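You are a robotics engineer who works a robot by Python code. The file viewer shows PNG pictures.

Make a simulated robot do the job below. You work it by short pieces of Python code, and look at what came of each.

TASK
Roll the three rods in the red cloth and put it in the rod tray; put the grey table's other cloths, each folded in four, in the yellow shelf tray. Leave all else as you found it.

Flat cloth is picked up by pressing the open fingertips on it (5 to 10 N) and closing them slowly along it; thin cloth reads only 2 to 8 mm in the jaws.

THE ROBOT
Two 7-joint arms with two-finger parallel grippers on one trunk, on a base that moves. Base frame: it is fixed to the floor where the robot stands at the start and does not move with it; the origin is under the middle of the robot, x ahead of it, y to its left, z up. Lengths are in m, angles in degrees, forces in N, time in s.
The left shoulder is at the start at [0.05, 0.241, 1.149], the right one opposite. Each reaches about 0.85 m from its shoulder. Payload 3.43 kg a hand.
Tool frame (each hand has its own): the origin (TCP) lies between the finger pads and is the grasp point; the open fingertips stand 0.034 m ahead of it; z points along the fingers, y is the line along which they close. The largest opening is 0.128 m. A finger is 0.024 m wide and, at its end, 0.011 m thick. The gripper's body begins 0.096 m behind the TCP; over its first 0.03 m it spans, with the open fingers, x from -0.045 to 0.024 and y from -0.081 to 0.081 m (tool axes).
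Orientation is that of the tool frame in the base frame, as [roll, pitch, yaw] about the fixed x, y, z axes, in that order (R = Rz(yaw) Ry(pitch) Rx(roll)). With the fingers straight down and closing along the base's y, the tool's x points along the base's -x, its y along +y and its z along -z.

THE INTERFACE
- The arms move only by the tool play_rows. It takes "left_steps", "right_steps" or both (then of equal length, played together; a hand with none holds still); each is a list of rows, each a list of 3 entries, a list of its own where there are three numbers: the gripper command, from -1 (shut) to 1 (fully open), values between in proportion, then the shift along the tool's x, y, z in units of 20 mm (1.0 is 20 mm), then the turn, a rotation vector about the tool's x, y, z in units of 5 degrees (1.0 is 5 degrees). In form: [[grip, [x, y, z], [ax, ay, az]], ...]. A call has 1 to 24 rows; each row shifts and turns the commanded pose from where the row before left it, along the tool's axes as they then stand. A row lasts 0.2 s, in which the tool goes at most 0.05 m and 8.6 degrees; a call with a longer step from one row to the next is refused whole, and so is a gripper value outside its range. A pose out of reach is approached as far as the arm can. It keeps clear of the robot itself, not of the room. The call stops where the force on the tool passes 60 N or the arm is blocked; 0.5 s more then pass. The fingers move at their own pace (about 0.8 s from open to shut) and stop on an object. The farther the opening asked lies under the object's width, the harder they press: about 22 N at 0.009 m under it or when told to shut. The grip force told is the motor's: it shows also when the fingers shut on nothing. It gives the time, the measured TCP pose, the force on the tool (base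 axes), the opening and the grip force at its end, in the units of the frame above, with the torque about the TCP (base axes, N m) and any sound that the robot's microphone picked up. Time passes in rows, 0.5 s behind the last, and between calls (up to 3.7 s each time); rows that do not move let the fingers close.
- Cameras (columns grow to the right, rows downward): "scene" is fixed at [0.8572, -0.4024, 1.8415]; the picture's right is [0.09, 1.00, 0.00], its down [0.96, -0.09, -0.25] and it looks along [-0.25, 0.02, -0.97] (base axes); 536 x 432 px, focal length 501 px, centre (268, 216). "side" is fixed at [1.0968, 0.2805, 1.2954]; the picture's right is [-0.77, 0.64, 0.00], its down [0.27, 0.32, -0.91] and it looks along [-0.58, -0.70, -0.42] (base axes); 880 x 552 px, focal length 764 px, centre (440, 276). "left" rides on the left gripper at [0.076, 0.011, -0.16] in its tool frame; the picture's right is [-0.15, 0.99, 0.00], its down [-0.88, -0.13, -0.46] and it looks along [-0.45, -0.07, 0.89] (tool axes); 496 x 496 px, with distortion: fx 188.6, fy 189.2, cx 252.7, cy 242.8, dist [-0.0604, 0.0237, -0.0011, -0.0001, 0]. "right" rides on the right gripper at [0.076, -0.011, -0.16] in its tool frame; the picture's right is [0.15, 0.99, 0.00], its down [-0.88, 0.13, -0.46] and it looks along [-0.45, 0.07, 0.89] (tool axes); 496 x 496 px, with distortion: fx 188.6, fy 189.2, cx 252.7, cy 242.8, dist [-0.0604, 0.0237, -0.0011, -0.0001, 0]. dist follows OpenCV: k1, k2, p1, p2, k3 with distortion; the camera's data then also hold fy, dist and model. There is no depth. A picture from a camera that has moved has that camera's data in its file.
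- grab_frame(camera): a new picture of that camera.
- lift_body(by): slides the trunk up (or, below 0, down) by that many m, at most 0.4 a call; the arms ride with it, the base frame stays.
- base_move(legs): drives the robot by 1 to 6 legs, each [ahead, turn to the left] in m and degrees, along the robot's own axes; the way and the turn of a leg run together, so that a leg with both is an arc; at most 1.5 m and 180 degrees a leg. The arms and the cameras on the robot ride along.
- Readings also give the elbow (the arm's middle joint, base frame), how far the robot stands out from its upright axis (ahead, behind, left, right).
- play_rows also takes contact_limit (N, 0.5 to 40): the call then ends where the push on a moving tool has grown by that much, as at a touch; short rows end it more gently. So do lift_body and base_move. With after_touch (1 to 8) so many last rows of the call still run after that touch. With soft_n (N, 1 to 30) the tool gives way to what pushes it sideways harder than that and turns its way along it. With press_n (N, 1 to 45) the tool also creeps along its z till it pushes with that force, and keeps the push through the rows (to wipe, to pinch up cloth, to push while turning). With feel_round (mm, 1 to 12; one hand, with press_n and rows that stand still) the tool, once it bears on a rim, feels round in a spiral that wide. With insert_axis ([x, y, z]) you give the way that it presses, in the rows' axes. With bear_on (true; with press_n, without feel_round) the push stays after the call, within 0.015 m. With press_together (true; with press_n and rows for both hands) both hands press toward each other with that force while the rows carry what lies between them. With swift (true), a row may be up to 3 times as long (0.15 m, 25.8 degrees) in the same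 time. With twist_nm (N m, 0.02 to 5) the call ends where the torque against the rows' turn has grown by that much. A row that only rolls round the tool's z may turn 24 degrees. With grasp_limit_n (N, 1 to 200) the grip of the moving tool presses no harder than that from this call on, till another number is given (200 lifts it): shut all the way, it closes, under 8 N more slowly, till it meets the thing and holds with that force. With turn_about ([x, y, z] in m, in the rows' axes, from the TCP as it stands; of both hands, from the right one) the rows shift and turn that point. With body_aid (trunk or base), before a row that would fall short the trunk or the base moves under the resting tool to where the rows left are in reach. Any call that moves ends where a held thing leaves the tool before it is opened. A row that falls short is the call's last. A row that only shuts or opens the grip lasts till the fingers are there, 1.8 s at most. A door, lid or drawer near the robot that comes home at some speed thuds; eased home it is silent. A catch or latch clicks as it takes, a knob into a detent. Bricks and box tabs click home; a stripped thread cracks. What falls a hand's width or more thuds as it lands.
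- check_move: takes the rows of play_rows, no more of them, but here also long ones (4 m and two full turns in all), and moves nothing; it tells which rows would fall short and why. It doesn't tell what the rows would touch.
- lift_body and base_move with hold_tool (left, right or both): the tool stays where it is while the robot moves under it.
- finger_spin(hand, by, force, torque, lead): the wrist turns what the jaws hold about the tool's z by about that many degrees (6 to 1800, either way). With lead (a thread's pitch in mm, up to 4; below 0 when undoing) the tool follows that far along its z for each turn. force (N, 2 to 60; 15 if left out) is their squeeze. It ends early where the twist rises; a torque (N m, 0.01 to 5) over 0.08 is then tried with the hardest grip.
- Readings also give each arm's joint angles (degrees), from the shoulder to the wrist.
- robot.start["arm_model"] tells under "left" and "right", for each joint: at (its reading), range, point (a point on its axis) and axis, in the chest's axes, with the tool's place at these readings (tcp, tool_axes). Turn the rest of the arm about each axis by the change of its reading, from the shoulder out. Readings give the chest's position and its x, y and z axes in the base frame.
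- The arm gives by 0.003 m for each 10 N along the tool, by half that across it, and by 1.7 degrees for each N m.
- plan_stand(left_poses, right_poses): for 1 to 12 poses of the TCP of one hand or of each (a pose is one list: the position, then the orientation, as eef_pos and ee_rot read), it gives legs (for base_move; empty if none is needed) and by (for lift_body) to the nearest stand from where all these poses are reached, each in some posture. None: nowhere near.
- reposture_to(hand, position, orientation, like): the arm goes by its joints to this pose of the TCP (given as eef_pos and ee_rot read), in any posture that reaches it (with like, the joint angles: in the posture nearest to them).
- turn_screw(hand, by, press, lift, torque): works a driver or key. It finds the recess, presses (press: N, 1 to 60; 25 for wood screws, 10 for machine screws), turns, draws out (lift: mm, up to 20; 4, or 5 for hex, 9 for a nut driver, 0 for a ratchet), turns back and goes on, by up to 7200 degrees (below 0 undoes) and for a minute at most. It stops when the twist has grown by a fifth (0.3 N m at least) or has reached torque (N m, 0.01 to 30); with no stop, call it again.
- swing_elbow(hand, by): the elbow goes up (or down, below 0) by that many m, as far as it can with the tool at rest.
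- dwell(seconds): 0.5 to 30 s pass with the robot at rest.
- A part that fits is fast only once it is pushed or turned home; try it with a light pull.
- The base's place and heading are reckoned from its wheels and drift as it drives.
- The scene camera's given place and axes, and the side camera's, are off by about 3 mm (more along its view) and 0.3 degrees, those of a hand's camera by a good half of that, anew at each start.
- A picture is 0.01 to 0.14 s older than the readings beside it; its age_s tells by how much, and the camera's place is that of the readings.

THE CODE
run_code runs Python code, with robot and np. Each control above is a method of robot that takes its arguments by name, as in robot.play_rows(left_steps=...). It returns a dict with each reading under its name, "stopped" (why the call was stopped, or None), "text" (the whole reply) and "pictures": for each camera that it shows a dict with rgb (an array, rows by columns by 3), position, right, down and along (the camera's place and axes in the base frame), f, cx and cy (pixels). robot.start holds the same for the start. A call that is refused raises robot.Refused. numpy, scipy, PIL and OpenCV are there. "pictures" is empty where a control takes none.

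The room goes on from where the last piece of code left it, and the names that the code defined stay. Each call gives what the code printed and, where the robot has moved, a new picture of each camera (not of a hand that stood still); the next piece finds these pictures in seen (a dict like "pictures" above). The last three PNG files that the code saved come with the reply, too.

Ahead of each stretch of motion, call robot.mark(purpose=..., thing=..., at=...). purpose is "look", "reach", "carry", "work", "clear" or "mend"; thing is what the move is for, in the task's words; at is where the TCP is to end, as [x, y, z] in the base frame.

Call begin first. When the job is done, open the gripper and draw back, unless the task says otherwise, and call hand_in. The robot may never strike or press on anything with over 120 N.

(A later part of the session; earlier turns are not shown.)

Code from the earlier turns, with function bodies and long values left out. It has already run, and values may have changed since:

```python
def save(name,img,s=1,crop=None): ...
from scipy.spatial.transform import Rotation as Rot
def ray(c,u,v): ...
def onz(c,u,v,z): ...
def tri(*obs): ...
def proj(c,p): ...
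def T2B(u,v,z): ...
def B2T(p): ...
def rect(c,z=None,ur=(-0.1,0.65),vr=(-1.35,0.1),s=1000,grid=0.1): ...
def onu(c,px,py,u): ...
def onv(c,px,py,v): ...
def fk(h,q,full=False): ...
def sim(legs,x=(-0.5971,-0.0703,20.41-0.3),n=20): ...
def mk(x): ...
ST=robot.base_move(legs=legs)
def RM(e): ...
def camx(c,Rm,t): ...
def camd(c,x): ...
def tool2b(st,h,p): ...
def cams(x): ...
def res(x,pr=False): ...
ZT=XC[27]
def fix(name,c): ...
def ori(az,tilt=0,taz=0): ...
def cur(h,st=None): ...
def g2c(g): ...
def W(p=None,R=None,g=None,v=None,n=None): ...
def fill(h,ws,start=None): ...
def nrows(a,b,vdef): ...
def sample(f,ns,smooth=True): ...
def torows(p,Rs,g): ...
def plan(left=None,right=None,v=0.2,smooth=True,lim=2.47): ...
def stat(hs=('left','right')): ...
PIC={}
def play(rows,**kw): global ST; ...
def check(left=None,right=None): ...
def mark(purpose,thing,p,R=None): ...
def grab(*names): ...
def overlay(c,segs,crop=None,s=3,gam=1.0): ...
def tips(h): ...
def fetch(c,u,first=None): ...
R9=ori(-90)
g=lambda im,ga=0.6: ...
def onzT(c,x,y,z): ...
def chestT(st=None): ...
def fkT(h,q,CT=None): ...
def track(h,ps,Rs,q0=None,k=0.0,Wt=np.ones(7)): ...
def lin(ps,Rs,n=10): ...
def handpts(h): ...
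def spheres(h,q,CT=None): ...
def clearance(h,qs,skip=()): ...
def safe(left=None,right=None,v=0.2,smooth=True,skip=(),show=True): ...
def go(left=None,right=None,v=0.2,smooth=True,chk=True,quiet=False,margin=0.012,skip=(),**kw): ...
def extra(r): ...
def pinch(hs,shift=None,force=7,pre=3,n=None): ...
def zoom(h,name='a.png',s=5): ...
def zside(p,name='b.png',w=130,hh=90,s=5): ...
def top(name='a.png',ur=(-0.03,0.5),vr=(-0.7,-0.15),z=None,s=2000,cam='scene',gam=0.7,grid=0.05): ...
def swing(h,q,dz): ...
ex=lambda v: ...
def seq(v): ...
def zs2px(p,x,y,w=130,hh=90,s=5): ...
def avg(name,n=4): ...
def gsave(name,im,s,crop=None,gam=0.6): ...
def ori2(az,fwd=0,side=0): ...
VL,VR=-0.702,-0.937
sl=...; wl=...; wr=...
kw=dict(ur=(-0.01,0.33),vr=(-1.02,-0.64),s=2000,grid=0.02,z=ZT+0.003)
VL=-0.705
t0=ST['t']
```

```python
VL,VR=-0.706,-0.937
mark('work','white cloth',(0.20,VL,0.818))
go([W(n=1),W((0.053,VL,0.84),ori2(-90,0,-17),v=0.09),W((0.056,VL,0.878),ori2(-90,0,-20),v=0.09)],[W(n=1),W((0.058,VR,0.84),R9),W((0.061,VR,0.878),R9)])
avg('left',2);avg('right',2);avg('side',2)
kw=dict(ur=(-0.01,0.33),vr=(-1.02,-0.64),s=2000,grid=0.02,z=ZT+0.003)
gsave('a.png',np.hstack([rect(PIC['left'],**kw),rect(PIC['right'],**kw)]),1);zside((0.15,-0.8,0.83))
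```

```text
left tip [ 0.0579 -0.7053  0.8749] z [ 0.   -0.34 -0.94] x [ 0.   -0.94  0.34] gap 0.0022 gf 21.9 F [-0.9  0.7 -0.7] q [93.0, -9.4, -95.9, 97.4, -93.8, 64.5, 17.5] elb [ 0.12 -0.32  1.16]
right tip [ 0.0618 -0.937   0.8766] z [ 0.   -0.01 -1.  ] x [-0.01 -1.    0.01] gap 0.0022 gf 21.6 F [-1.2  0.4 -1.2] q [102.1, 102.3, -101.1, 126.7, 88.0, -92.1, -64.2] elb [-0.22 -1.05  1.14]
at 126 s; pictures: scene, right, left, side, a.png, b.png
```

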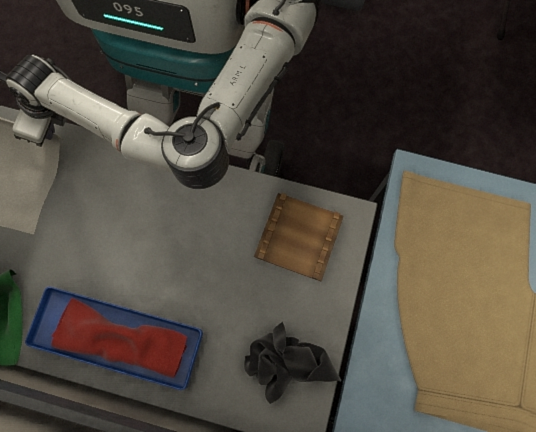

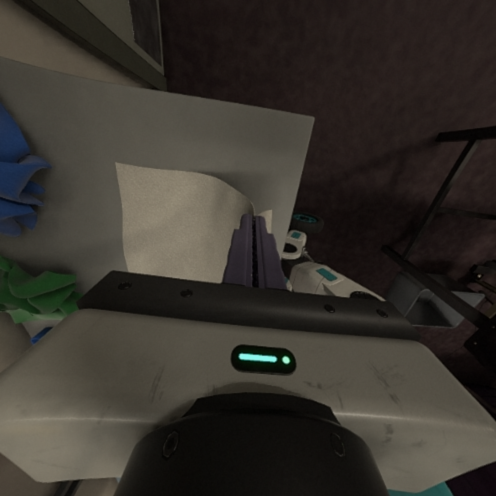

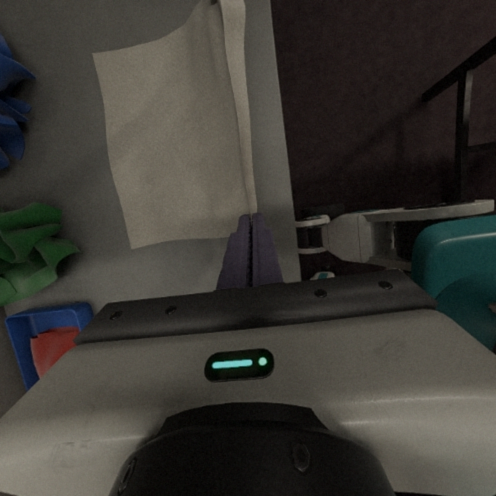

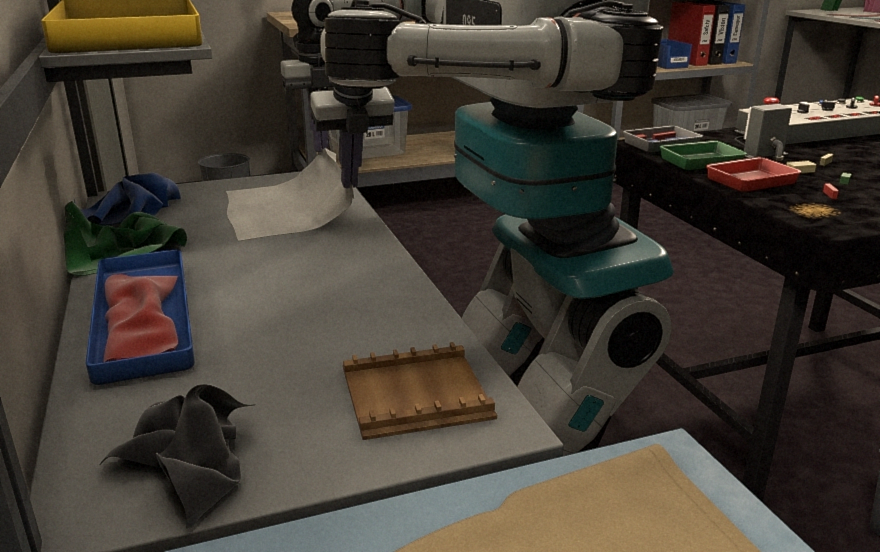

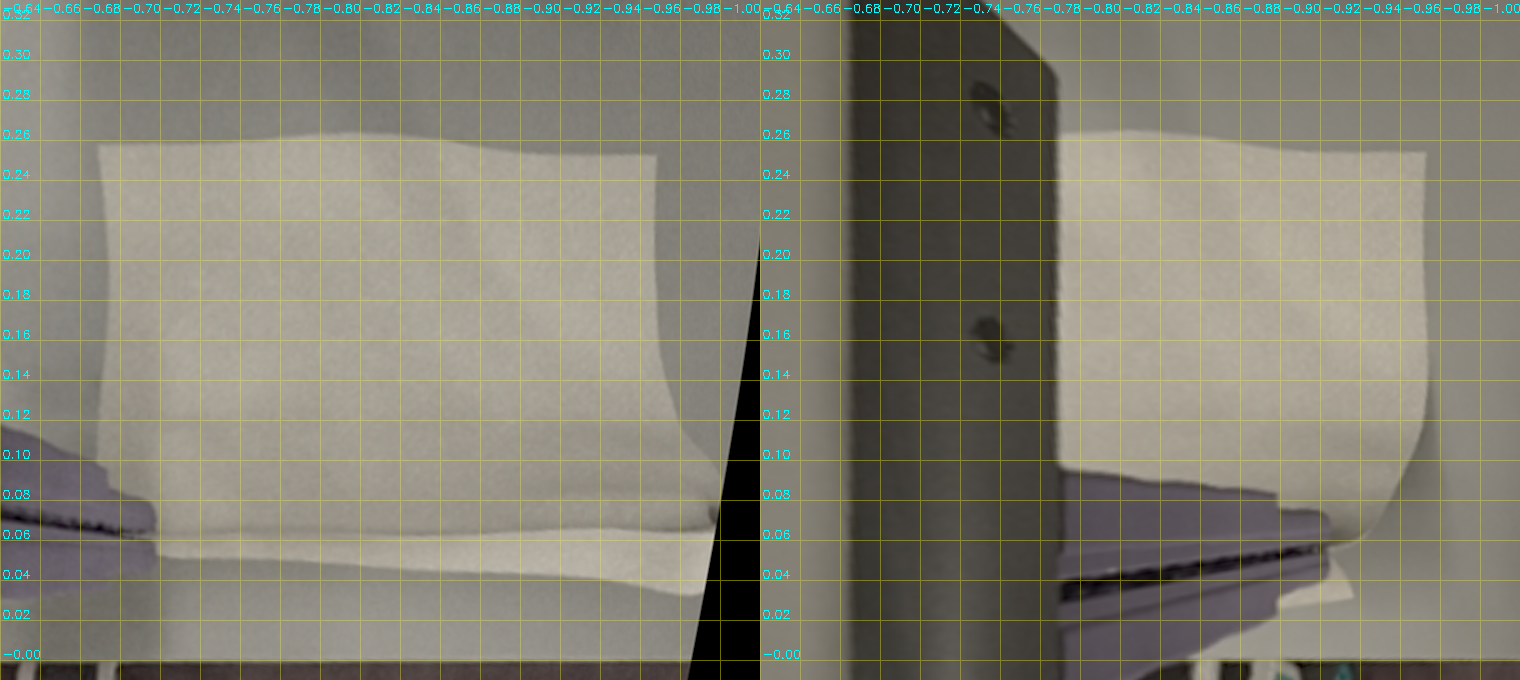

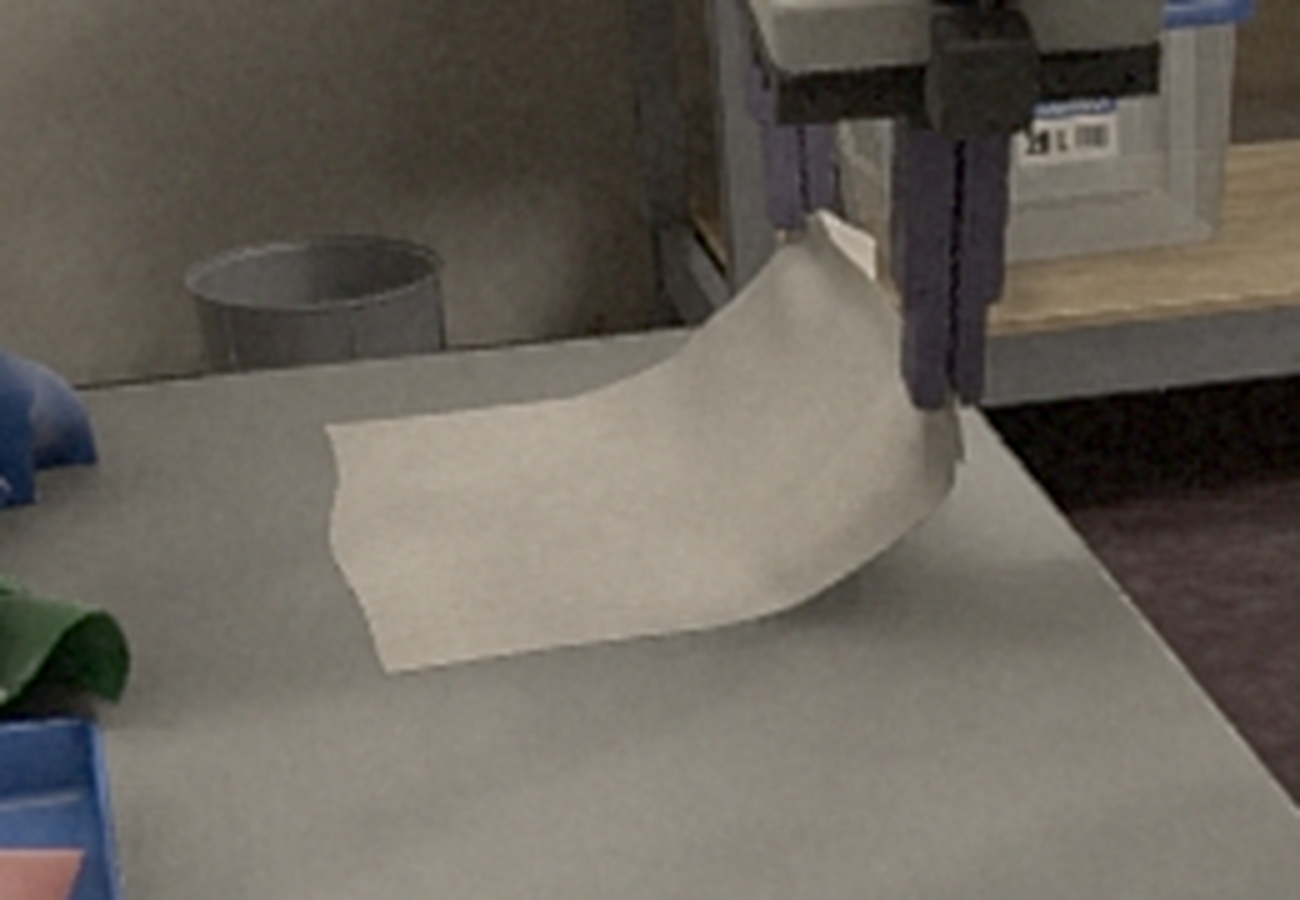

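```python
arc=[(0.115,0.887,0.3),(0.17,0.863,0.7),(0.204,0.818,1.0)]
wl=[W((u,VL-0.011*f,z),ori2(-90,0,-20-8*f),v=0.11) for u,z,f in arc];wr=[W((u,VR-0.011*f,z),ori2(-90,0,25*f),v=0.11) for u,z,f in arc]
def sw(v,s): return [W((0.207,v,0.816),g=0.02,n=2),W((0.23,v,0.813),ori2(-90,4,s),n=2),W((0.258,v,0.813),ori2(-90,10,s),n=2),W((0.255,v,0.84),ori2(-90,15,s),n=2)]
safe(wl+sw(-0.717,-28),wr+sw(-0.948,25));check(wl+sw(-0.717,-28),wr+sw(-0.948,25))
go(wl,wr)
avg('left',2);avg('right',2);avg('side',2)
gsave('a.png',np.hstack([rect(PIC['left'],**kw),rect(PIC['right'],**kw)]),1);zside((0.15,-0.8,0.83))
```

```text
left 17 rows; end q [  86.   -6. -100.   74. -102.   50.   -9.] elbow [ 0.12 -0.3   1.13] {'shelf': (0.038, 13, 'hand'), 'bracket': (0.051, 13, 'hand')}
right 17 rows; end q [  84.   80.  -97.   79.  119.  -66. -103.] elbow [-0.1  -1.04  1.14] {'shelf': (0.024, 13, 'hand'), 'bracket2': (0.037, 13, 'hand')}
every row is in reach
left tip [ 0.204  -0.7174  0.8183] z [-0.   -0.48 -0.88] x [-0.   -0.88  0.48] gap 0.0022 gf 21.6 F [-0.1  0.9  1.8] q [80.5, -6.0, -95.6, 70.7, -89.7, 55.0, -16.1] elb [ 0.12 -0.3   1.1 ]
right tip [ 0.2037 -0.9477  0.8167] z [-0.    0.42 -0.91] x [ 0.01 -0.91 -0.42] gap 0.0022 gf 22.0 F [-1.2 -0.2  0.4] q [92.0, 76.5, -109.5, 75.0, 121.0, -75.5, -99.0] elb [-0.08 -1.03  1.15]
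at 128 s; pictures: scene, right, left, side, a.png, b.png
```

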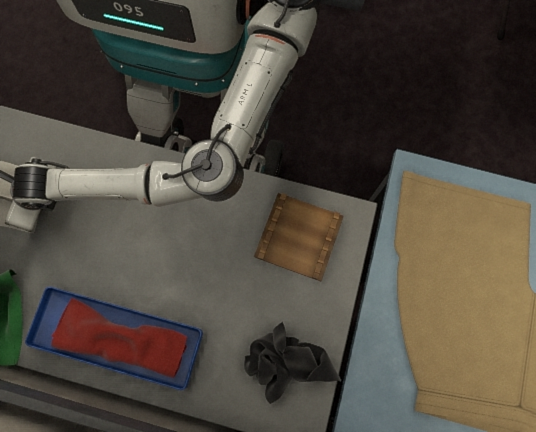

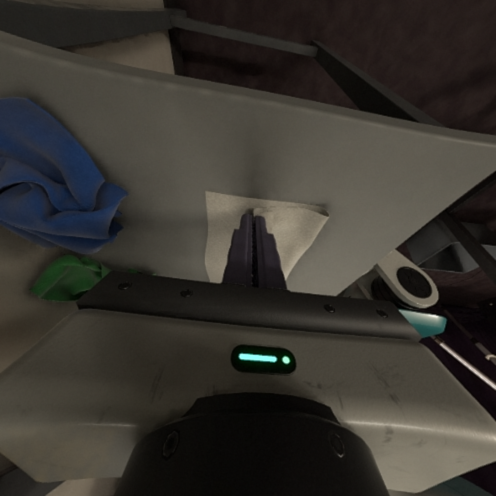

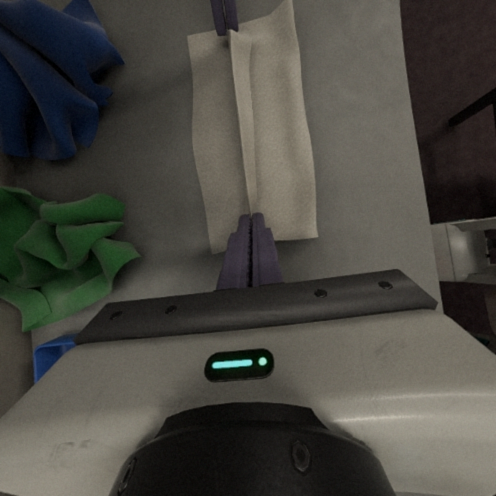

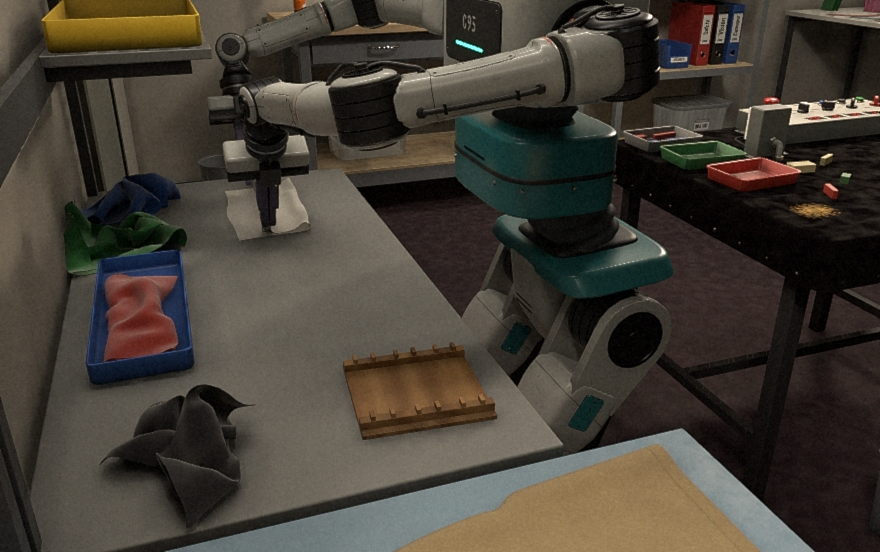

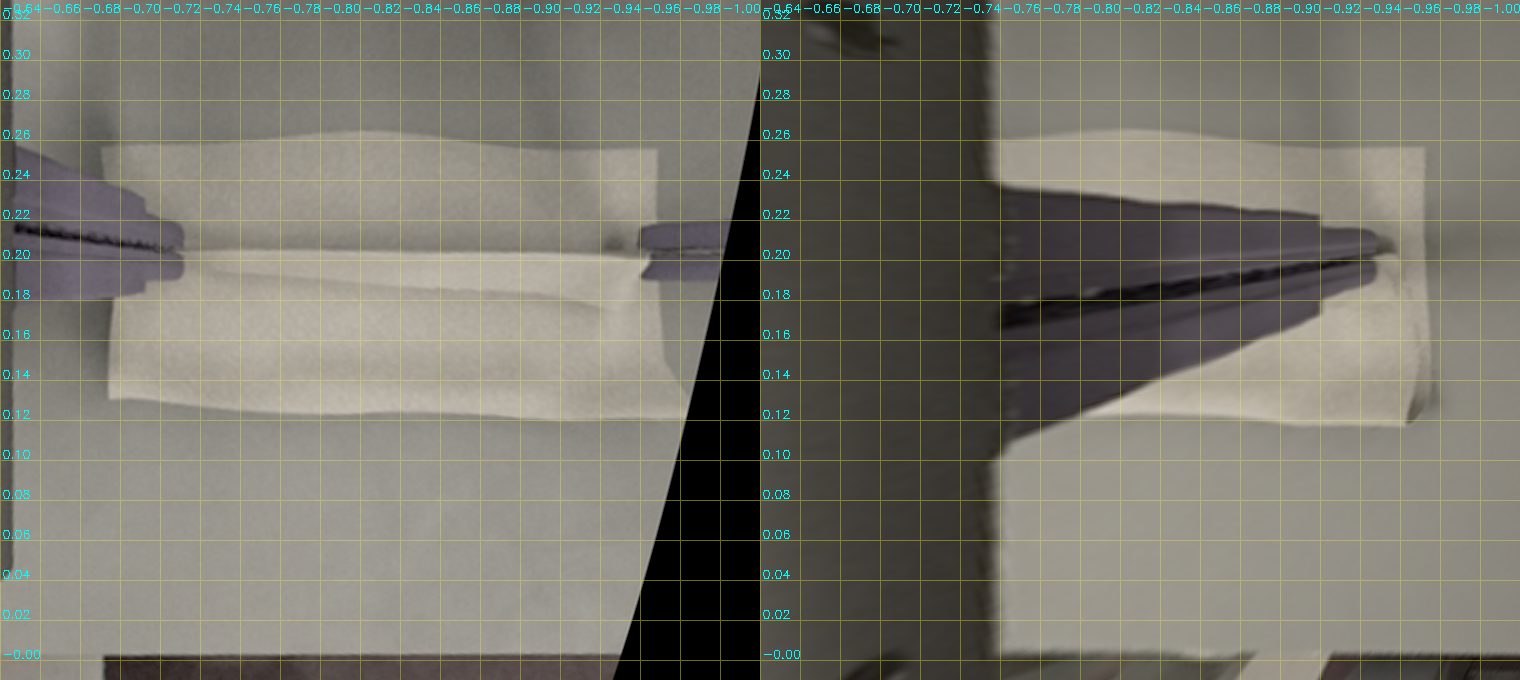

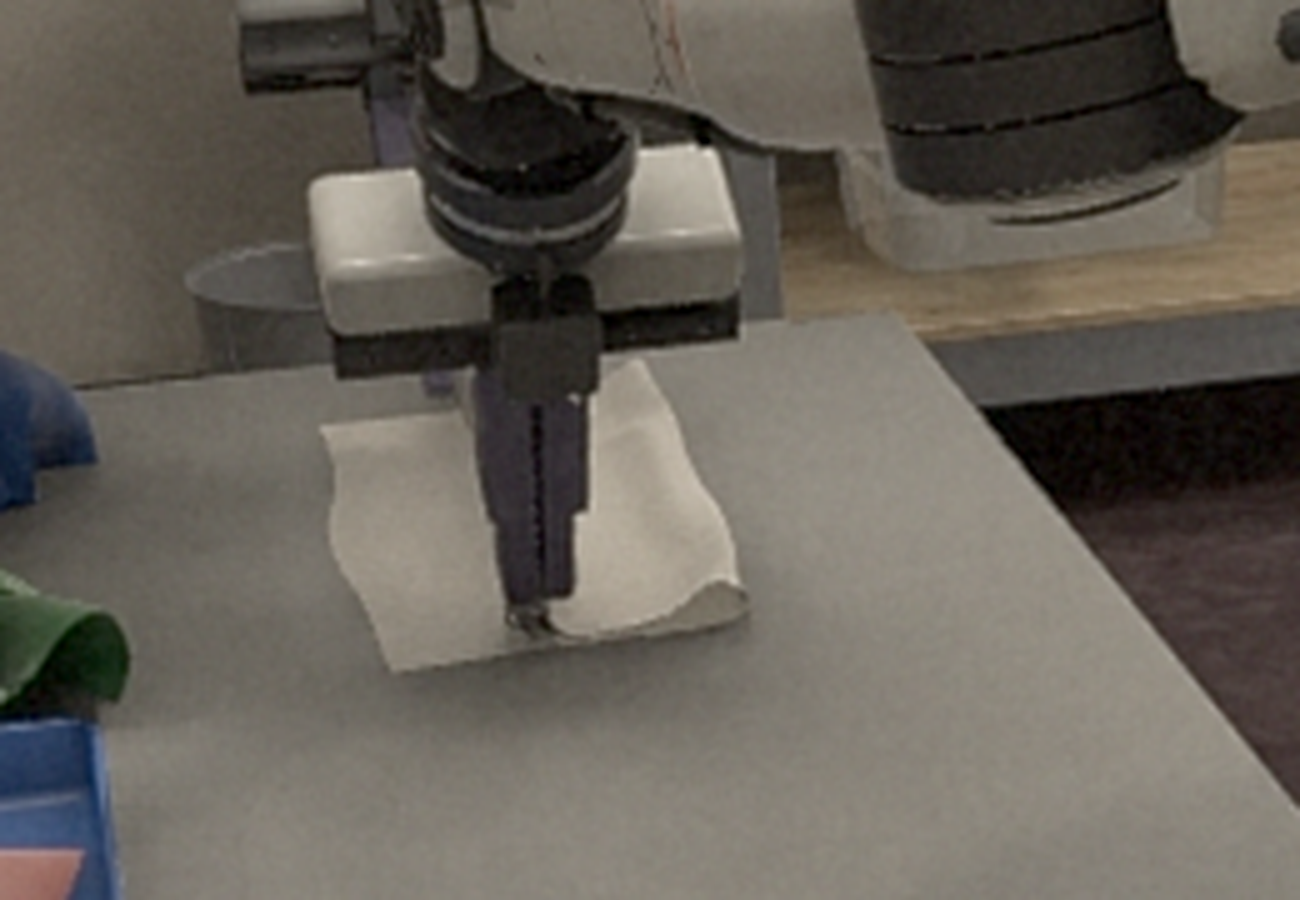

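```python
def sw(v,s): return [W((0.207,v,0.817),g=0.02,n=2),W((0.23,v,0.8145),ori2(-90,4,s),n=2),W((0.26,v,0.8145),ori2(-90,10,s),n=2),W((0.257,v,0.84),ori2(-90,15,s),n=2)]
mark('clear','white cloth',(0.17,-0.62,0.89))
go(sw(-0.717,-28)+[W((0.18,-0.63,0.885),ori2(-90,5,-22),g=0.04)],sw(-0.948,25)+[W((0.18,-0.92,0.885),ori2(-105,15,10),g=0.05)])
avg('left',2);avg('right',2);avg('side',2)
gsave('a.png',np.hstack([rect(PIC['left'],**kw),rect(PIC['right'],**kw)]),1);zside((0.15,-0.8,0.83))
```

```text
left tip [ 0.1796 -0.6302  0.8845] z [ 0.09 -0.37 -0.93] x [-0.03 -0.93  0.37] gap 0.0403 gf 0.1 F [ 0.9 -0.7 -0.9] q [92.5, 7.3, -95.3, 96.1, -92.6, 62.9, -2.0] elb [ 0.12 -0.23  1.16]
right tip [ 0.1804 -0.9214  0.8853] z [ 0.26  0.17 -0.95] x [-0.21 -0.95 -0.22] gap 0.0501 gf 0.1 F [-1.   0.1  0.1] q [97.6, 94.7, -98.4, 113.6, 93.3, -71.9, -57.0] elb [-0.18 -1.05  1.15]
at 132 s; pictures: scene, right, left, side, a.png, b.png
```

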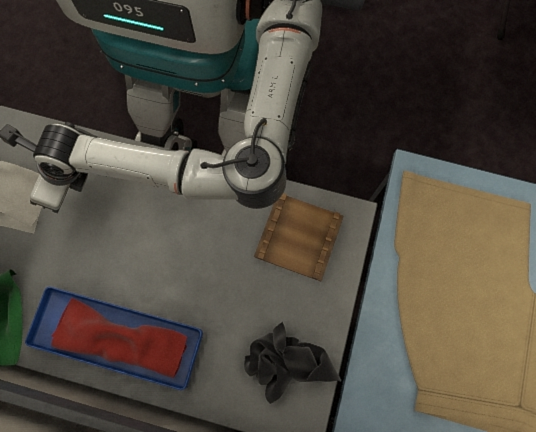

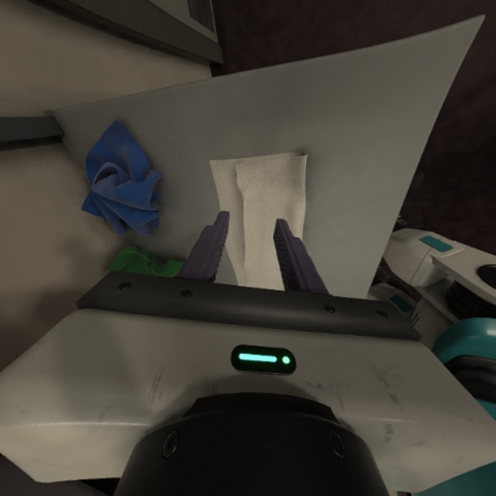

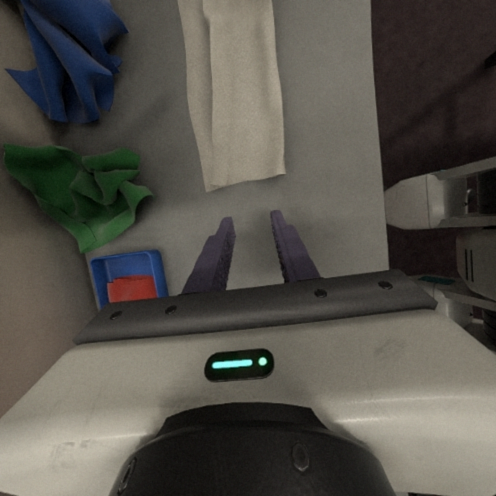

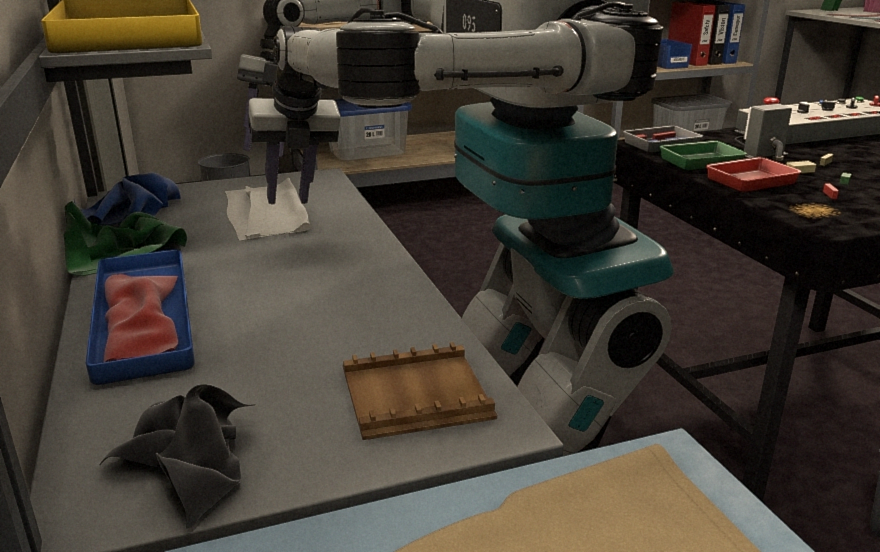

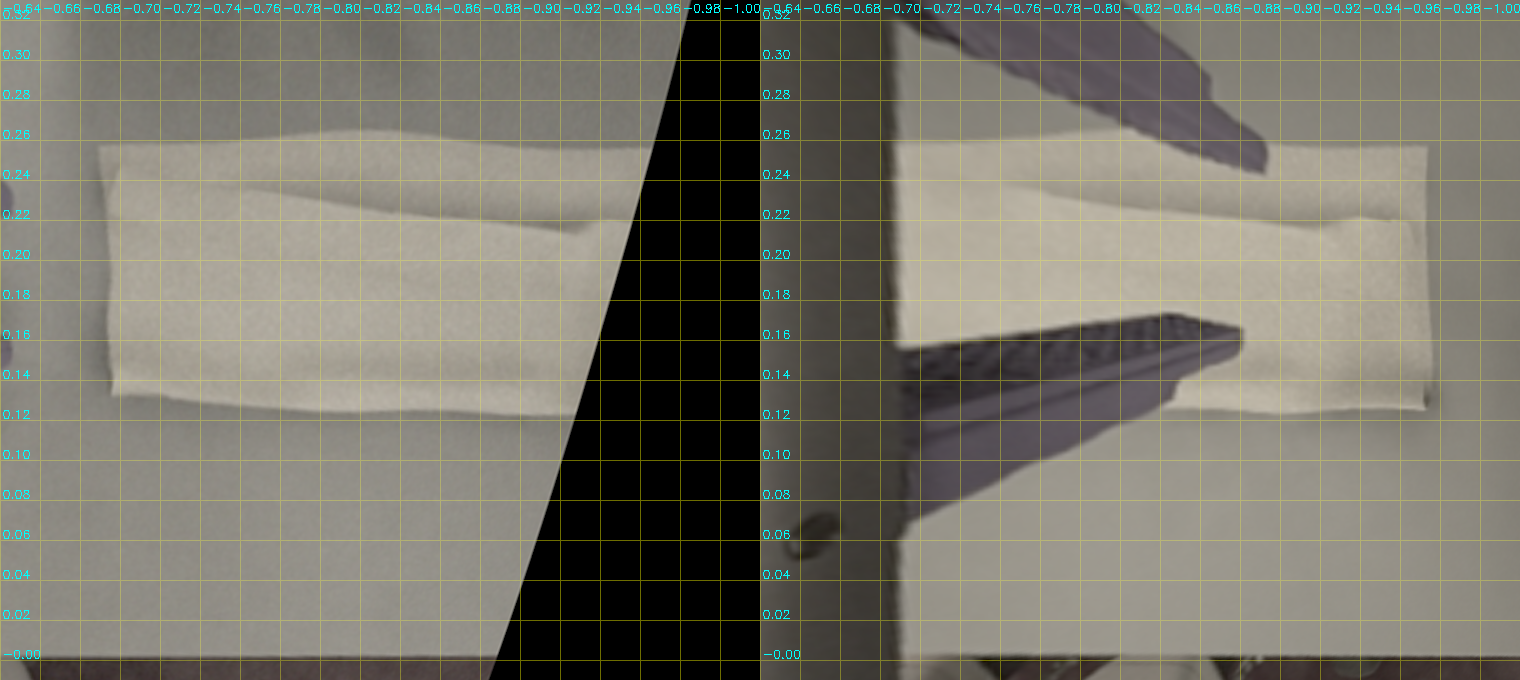

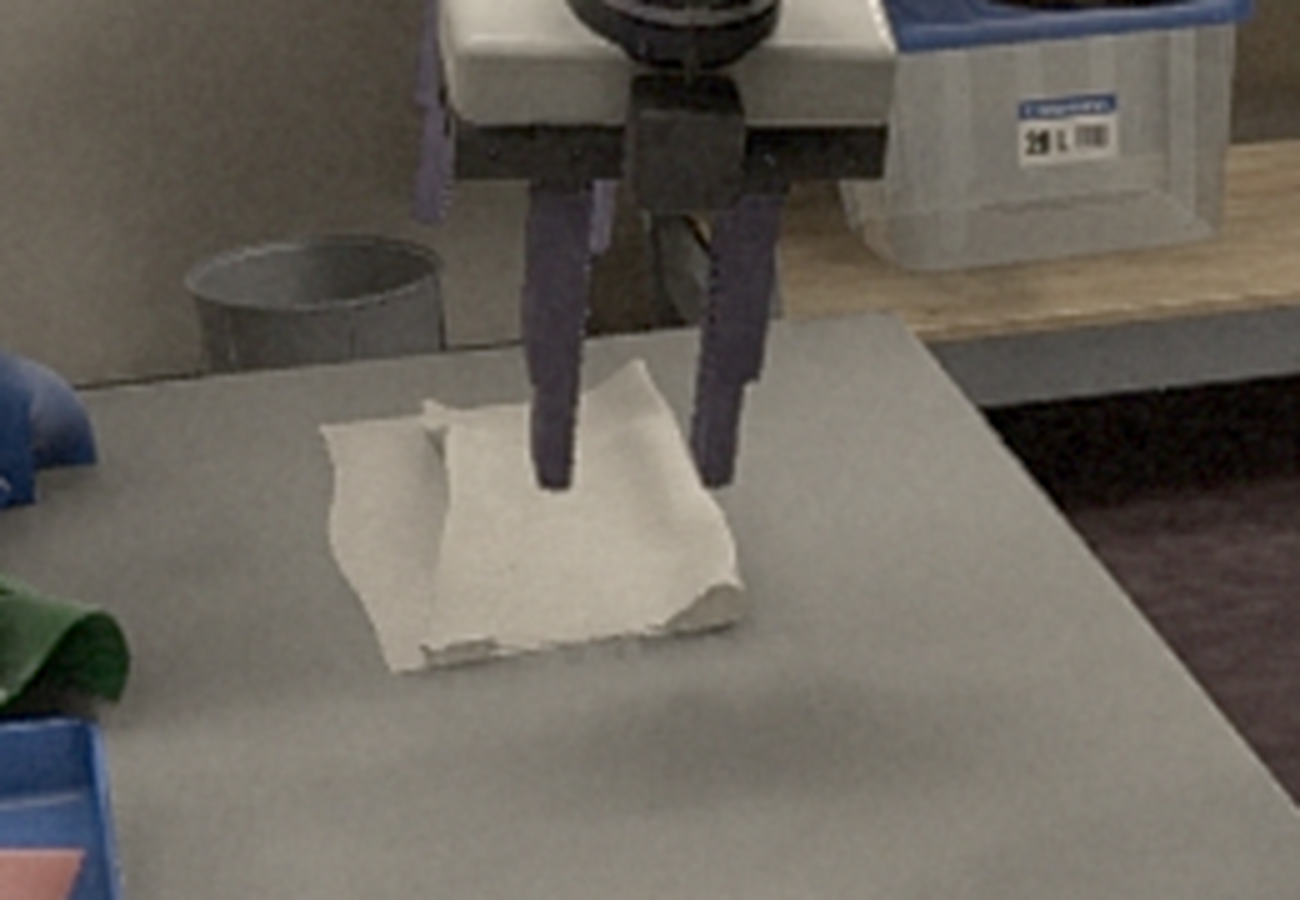

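```python
gsave('a.png',avg('right',6),8,(195,135,325,290),0.8);gsave('b.png',avg('left',6),6,(160,0,310,210),0.8);gsave('c.png',avg('side',6),12,(215,165,325,250),0.8)
```

```text
at 132 s; pictures: a.png, b.png, c.png
```

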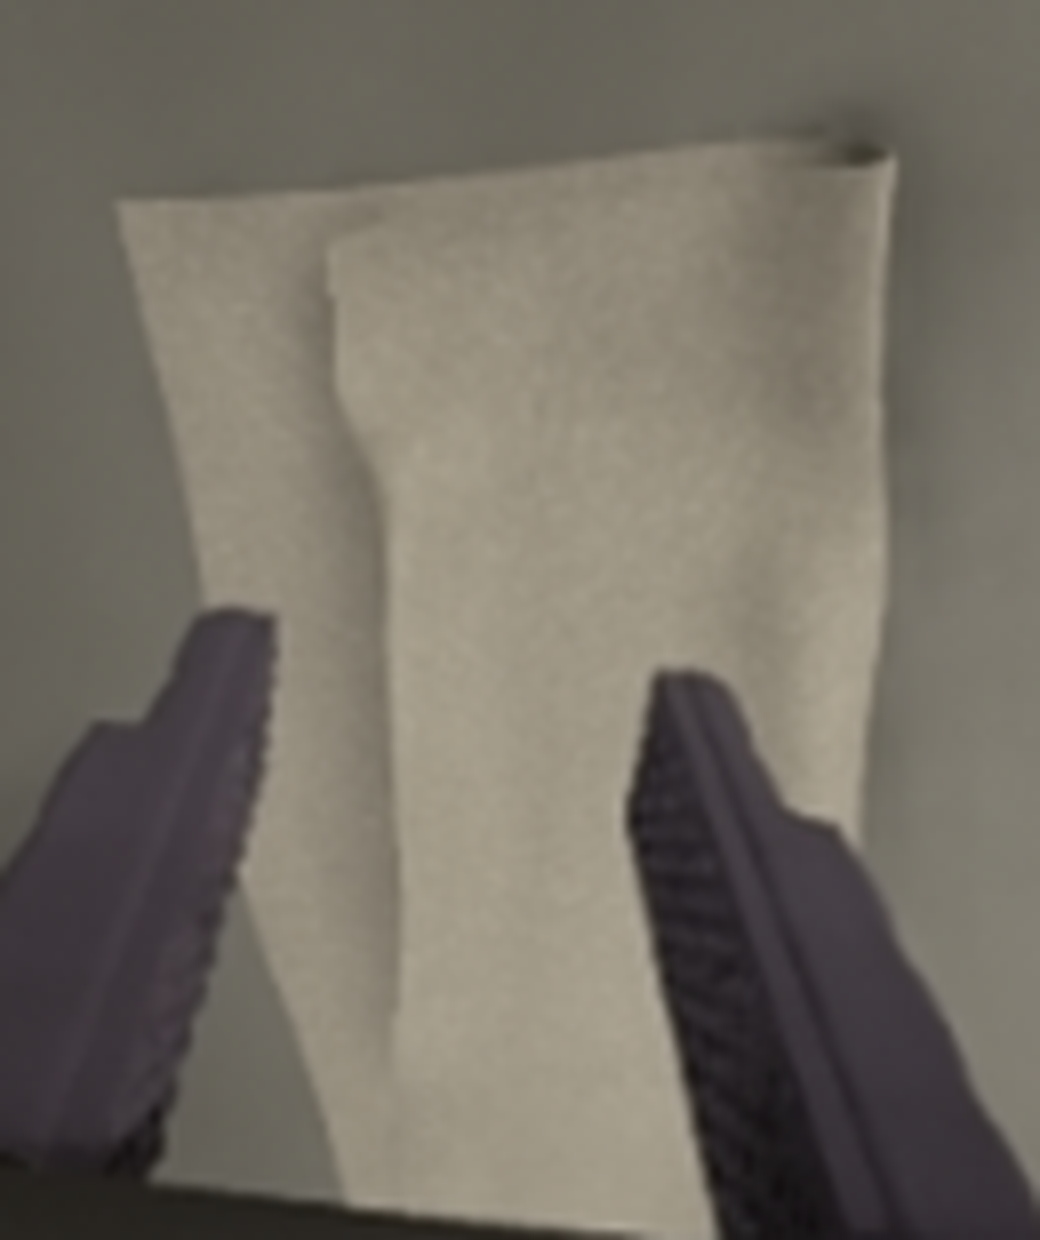

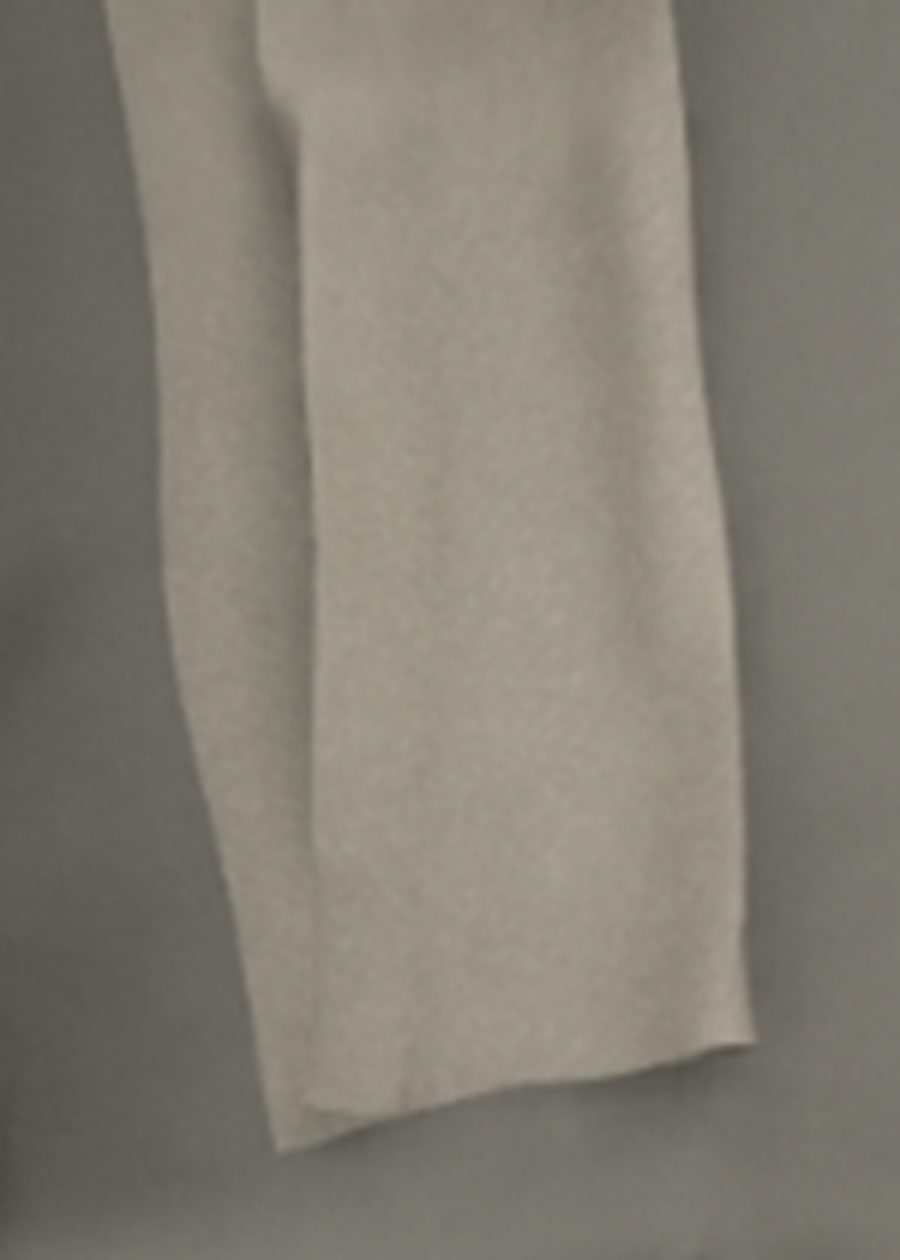

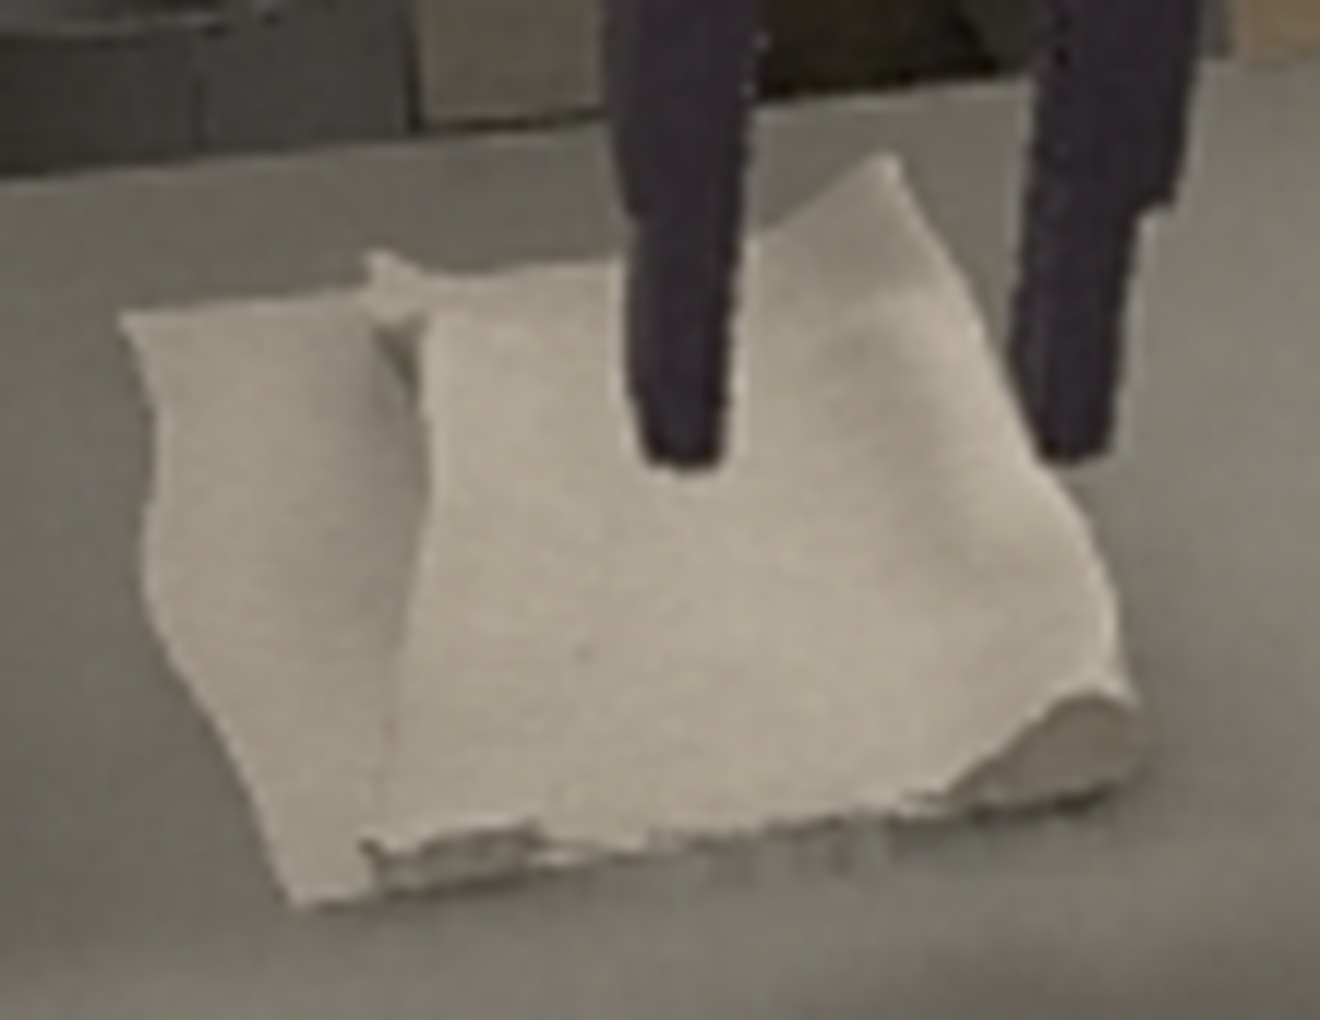

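```python
def enh(name,im,s,crop=None,lo=None,hi=None):
    if crop: x0,y0,x1,y1=crop;im=im[y0:y1,x0:x1]
    g=np.asarray(im,float).mean(2);lo=np.percentile(g,lo or 2);hi=np.percentile(g,hi or 99.5)
    save(name,np.clip((g-lo)/(hi-lo)*255,0,255),s)
enh('a.png',avg('right',10),10,(205,145,315,250),lo=50);enh('b.png',avg('left',10),6,(160,0,310,210),lo=48);enh('c.png',avg('side',10),13,(220,170,320,245),lo=55)
```

```text
at 132 s; pictures: a.png, b.png, c.png
```

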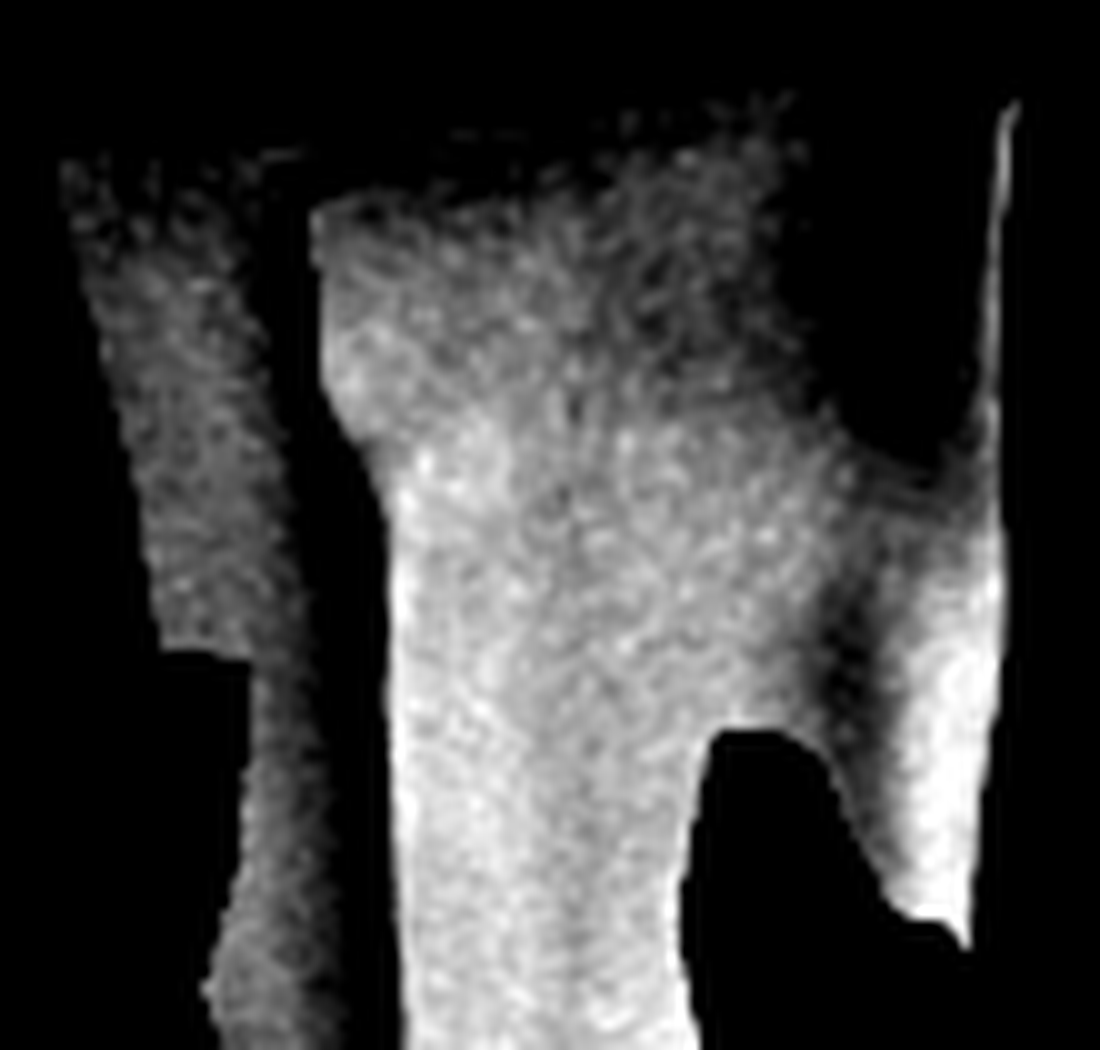

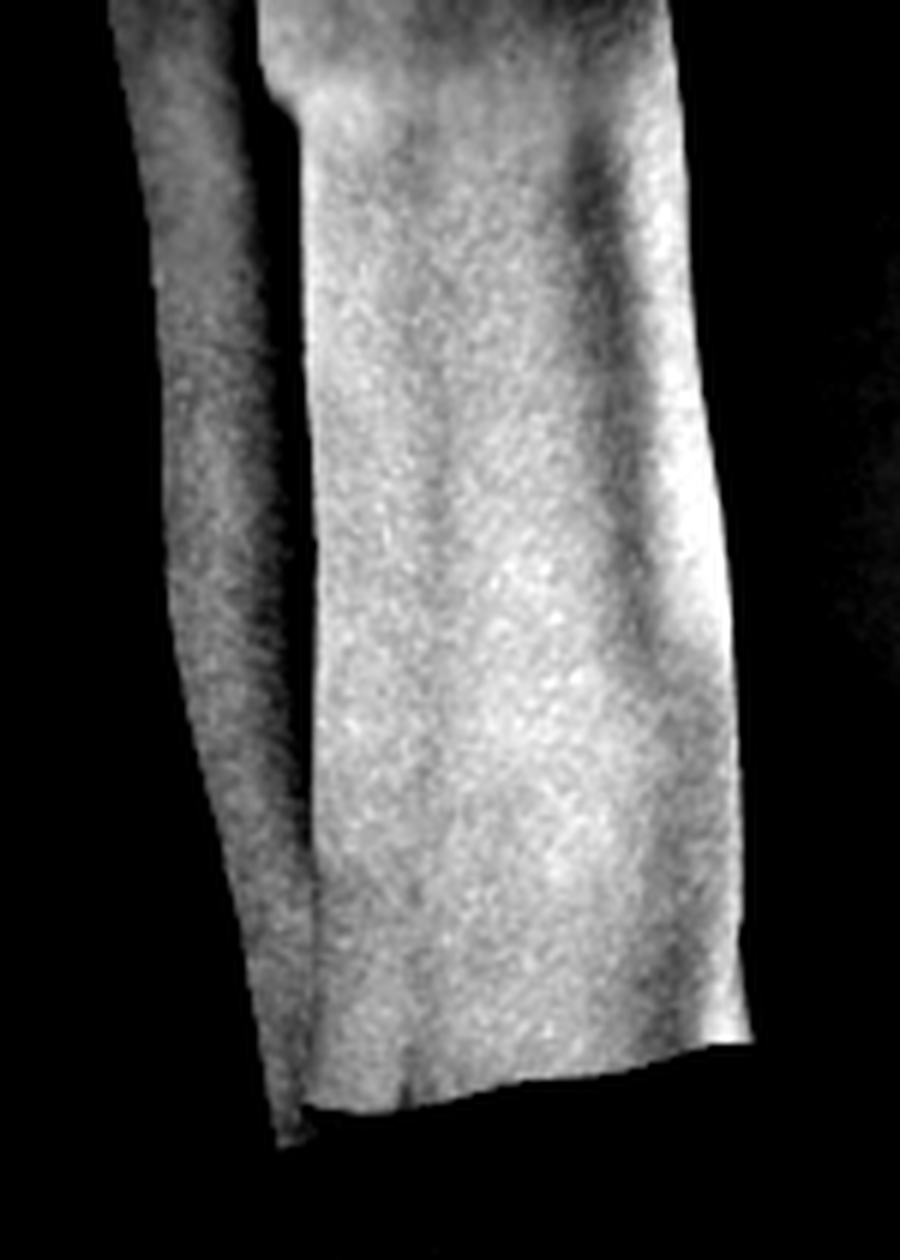

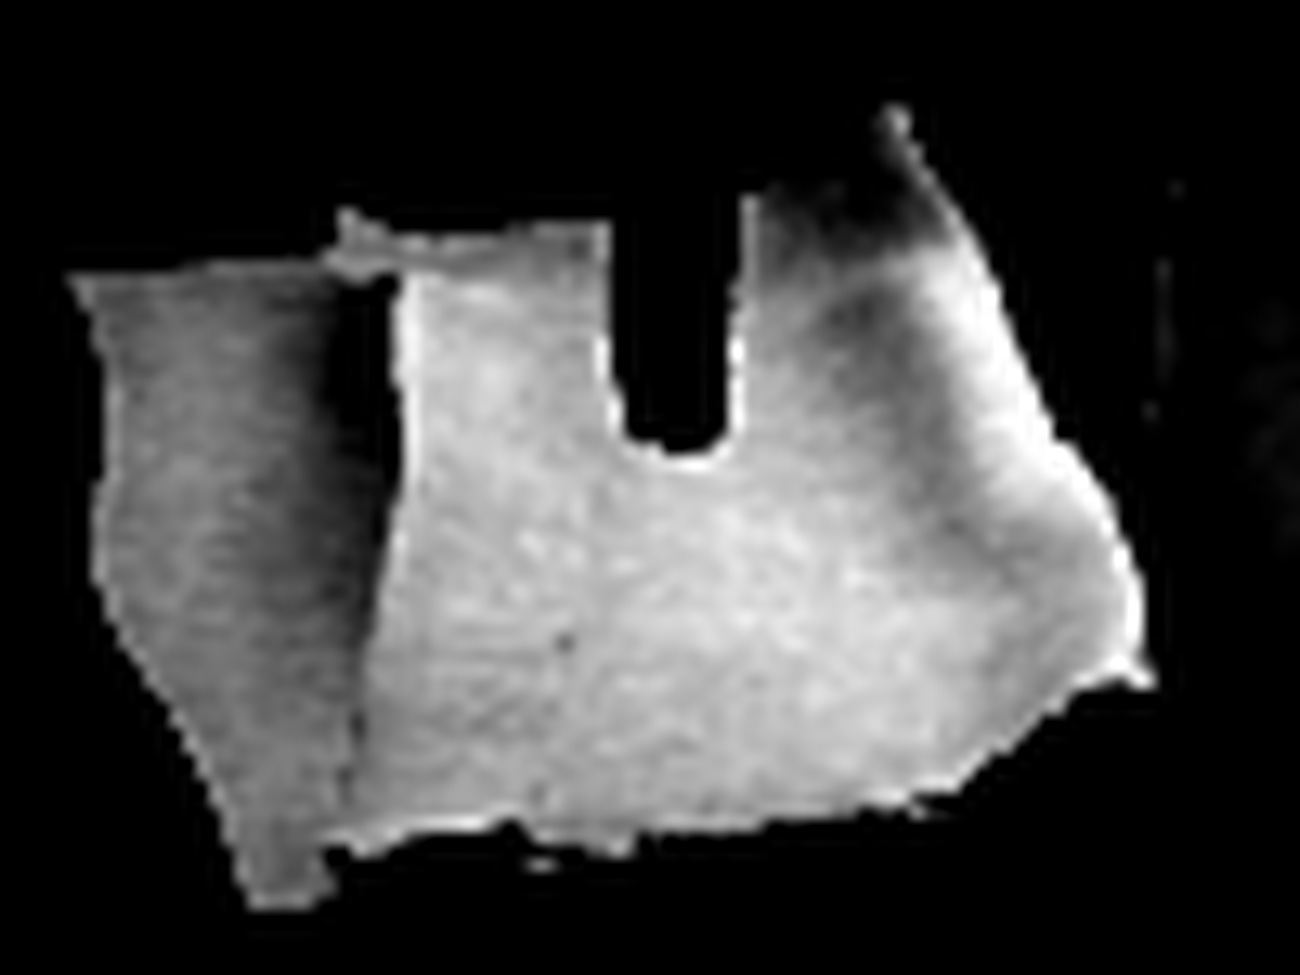

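```python
def t3(*o): p,e=tri(*[(PIC[c],x,y) for c,x,y in o]);return B2T(p),round(e,4)
print('corner',t3(('right',205+313/10,145+212/10),('side',220+345/13,170+212/13)))
print('kink',t3(('right',205+390/10,145+500/10),('left',160+300/6,125/6)))
print('kink2',t3(('right',205+325/10,145+385/10),('left',160+262/6,65/6)))
print('loop',t3(('right',205+1017/10,145+102/10),('side',220+893/13,170+108/13)))
print('loopL',t3(('left',160+752/6,1042/6),('side',220+1150/13,170+685/13)))
print('cornerL',t3(('left',160+303/6,1105/6),('side',220+325/13,170+835/13)))
```

```text
corner (array([ 0.2168, -0.9649,  0.8061]), np.float64(0.0005))
kink (array([ 0.2117, -0.9232,  0.8048]), np.float64(0.0003))
kink2 (array([ 0.2195, -0.9398,  0.8025]), np.float64(0.0005))
loop (array([ 0.1274, -0.9748,  0.811 ]), np.float64(0.002))
loopL (array([ 0.1369, -0.6929,  0.8142]), np.float64(0.0029))
cornerL (array([ 0.2483, -0.6995,  0.8039]), np.float64(0.0016))
at 132 s; pictures: none, as the robot has not moved
```

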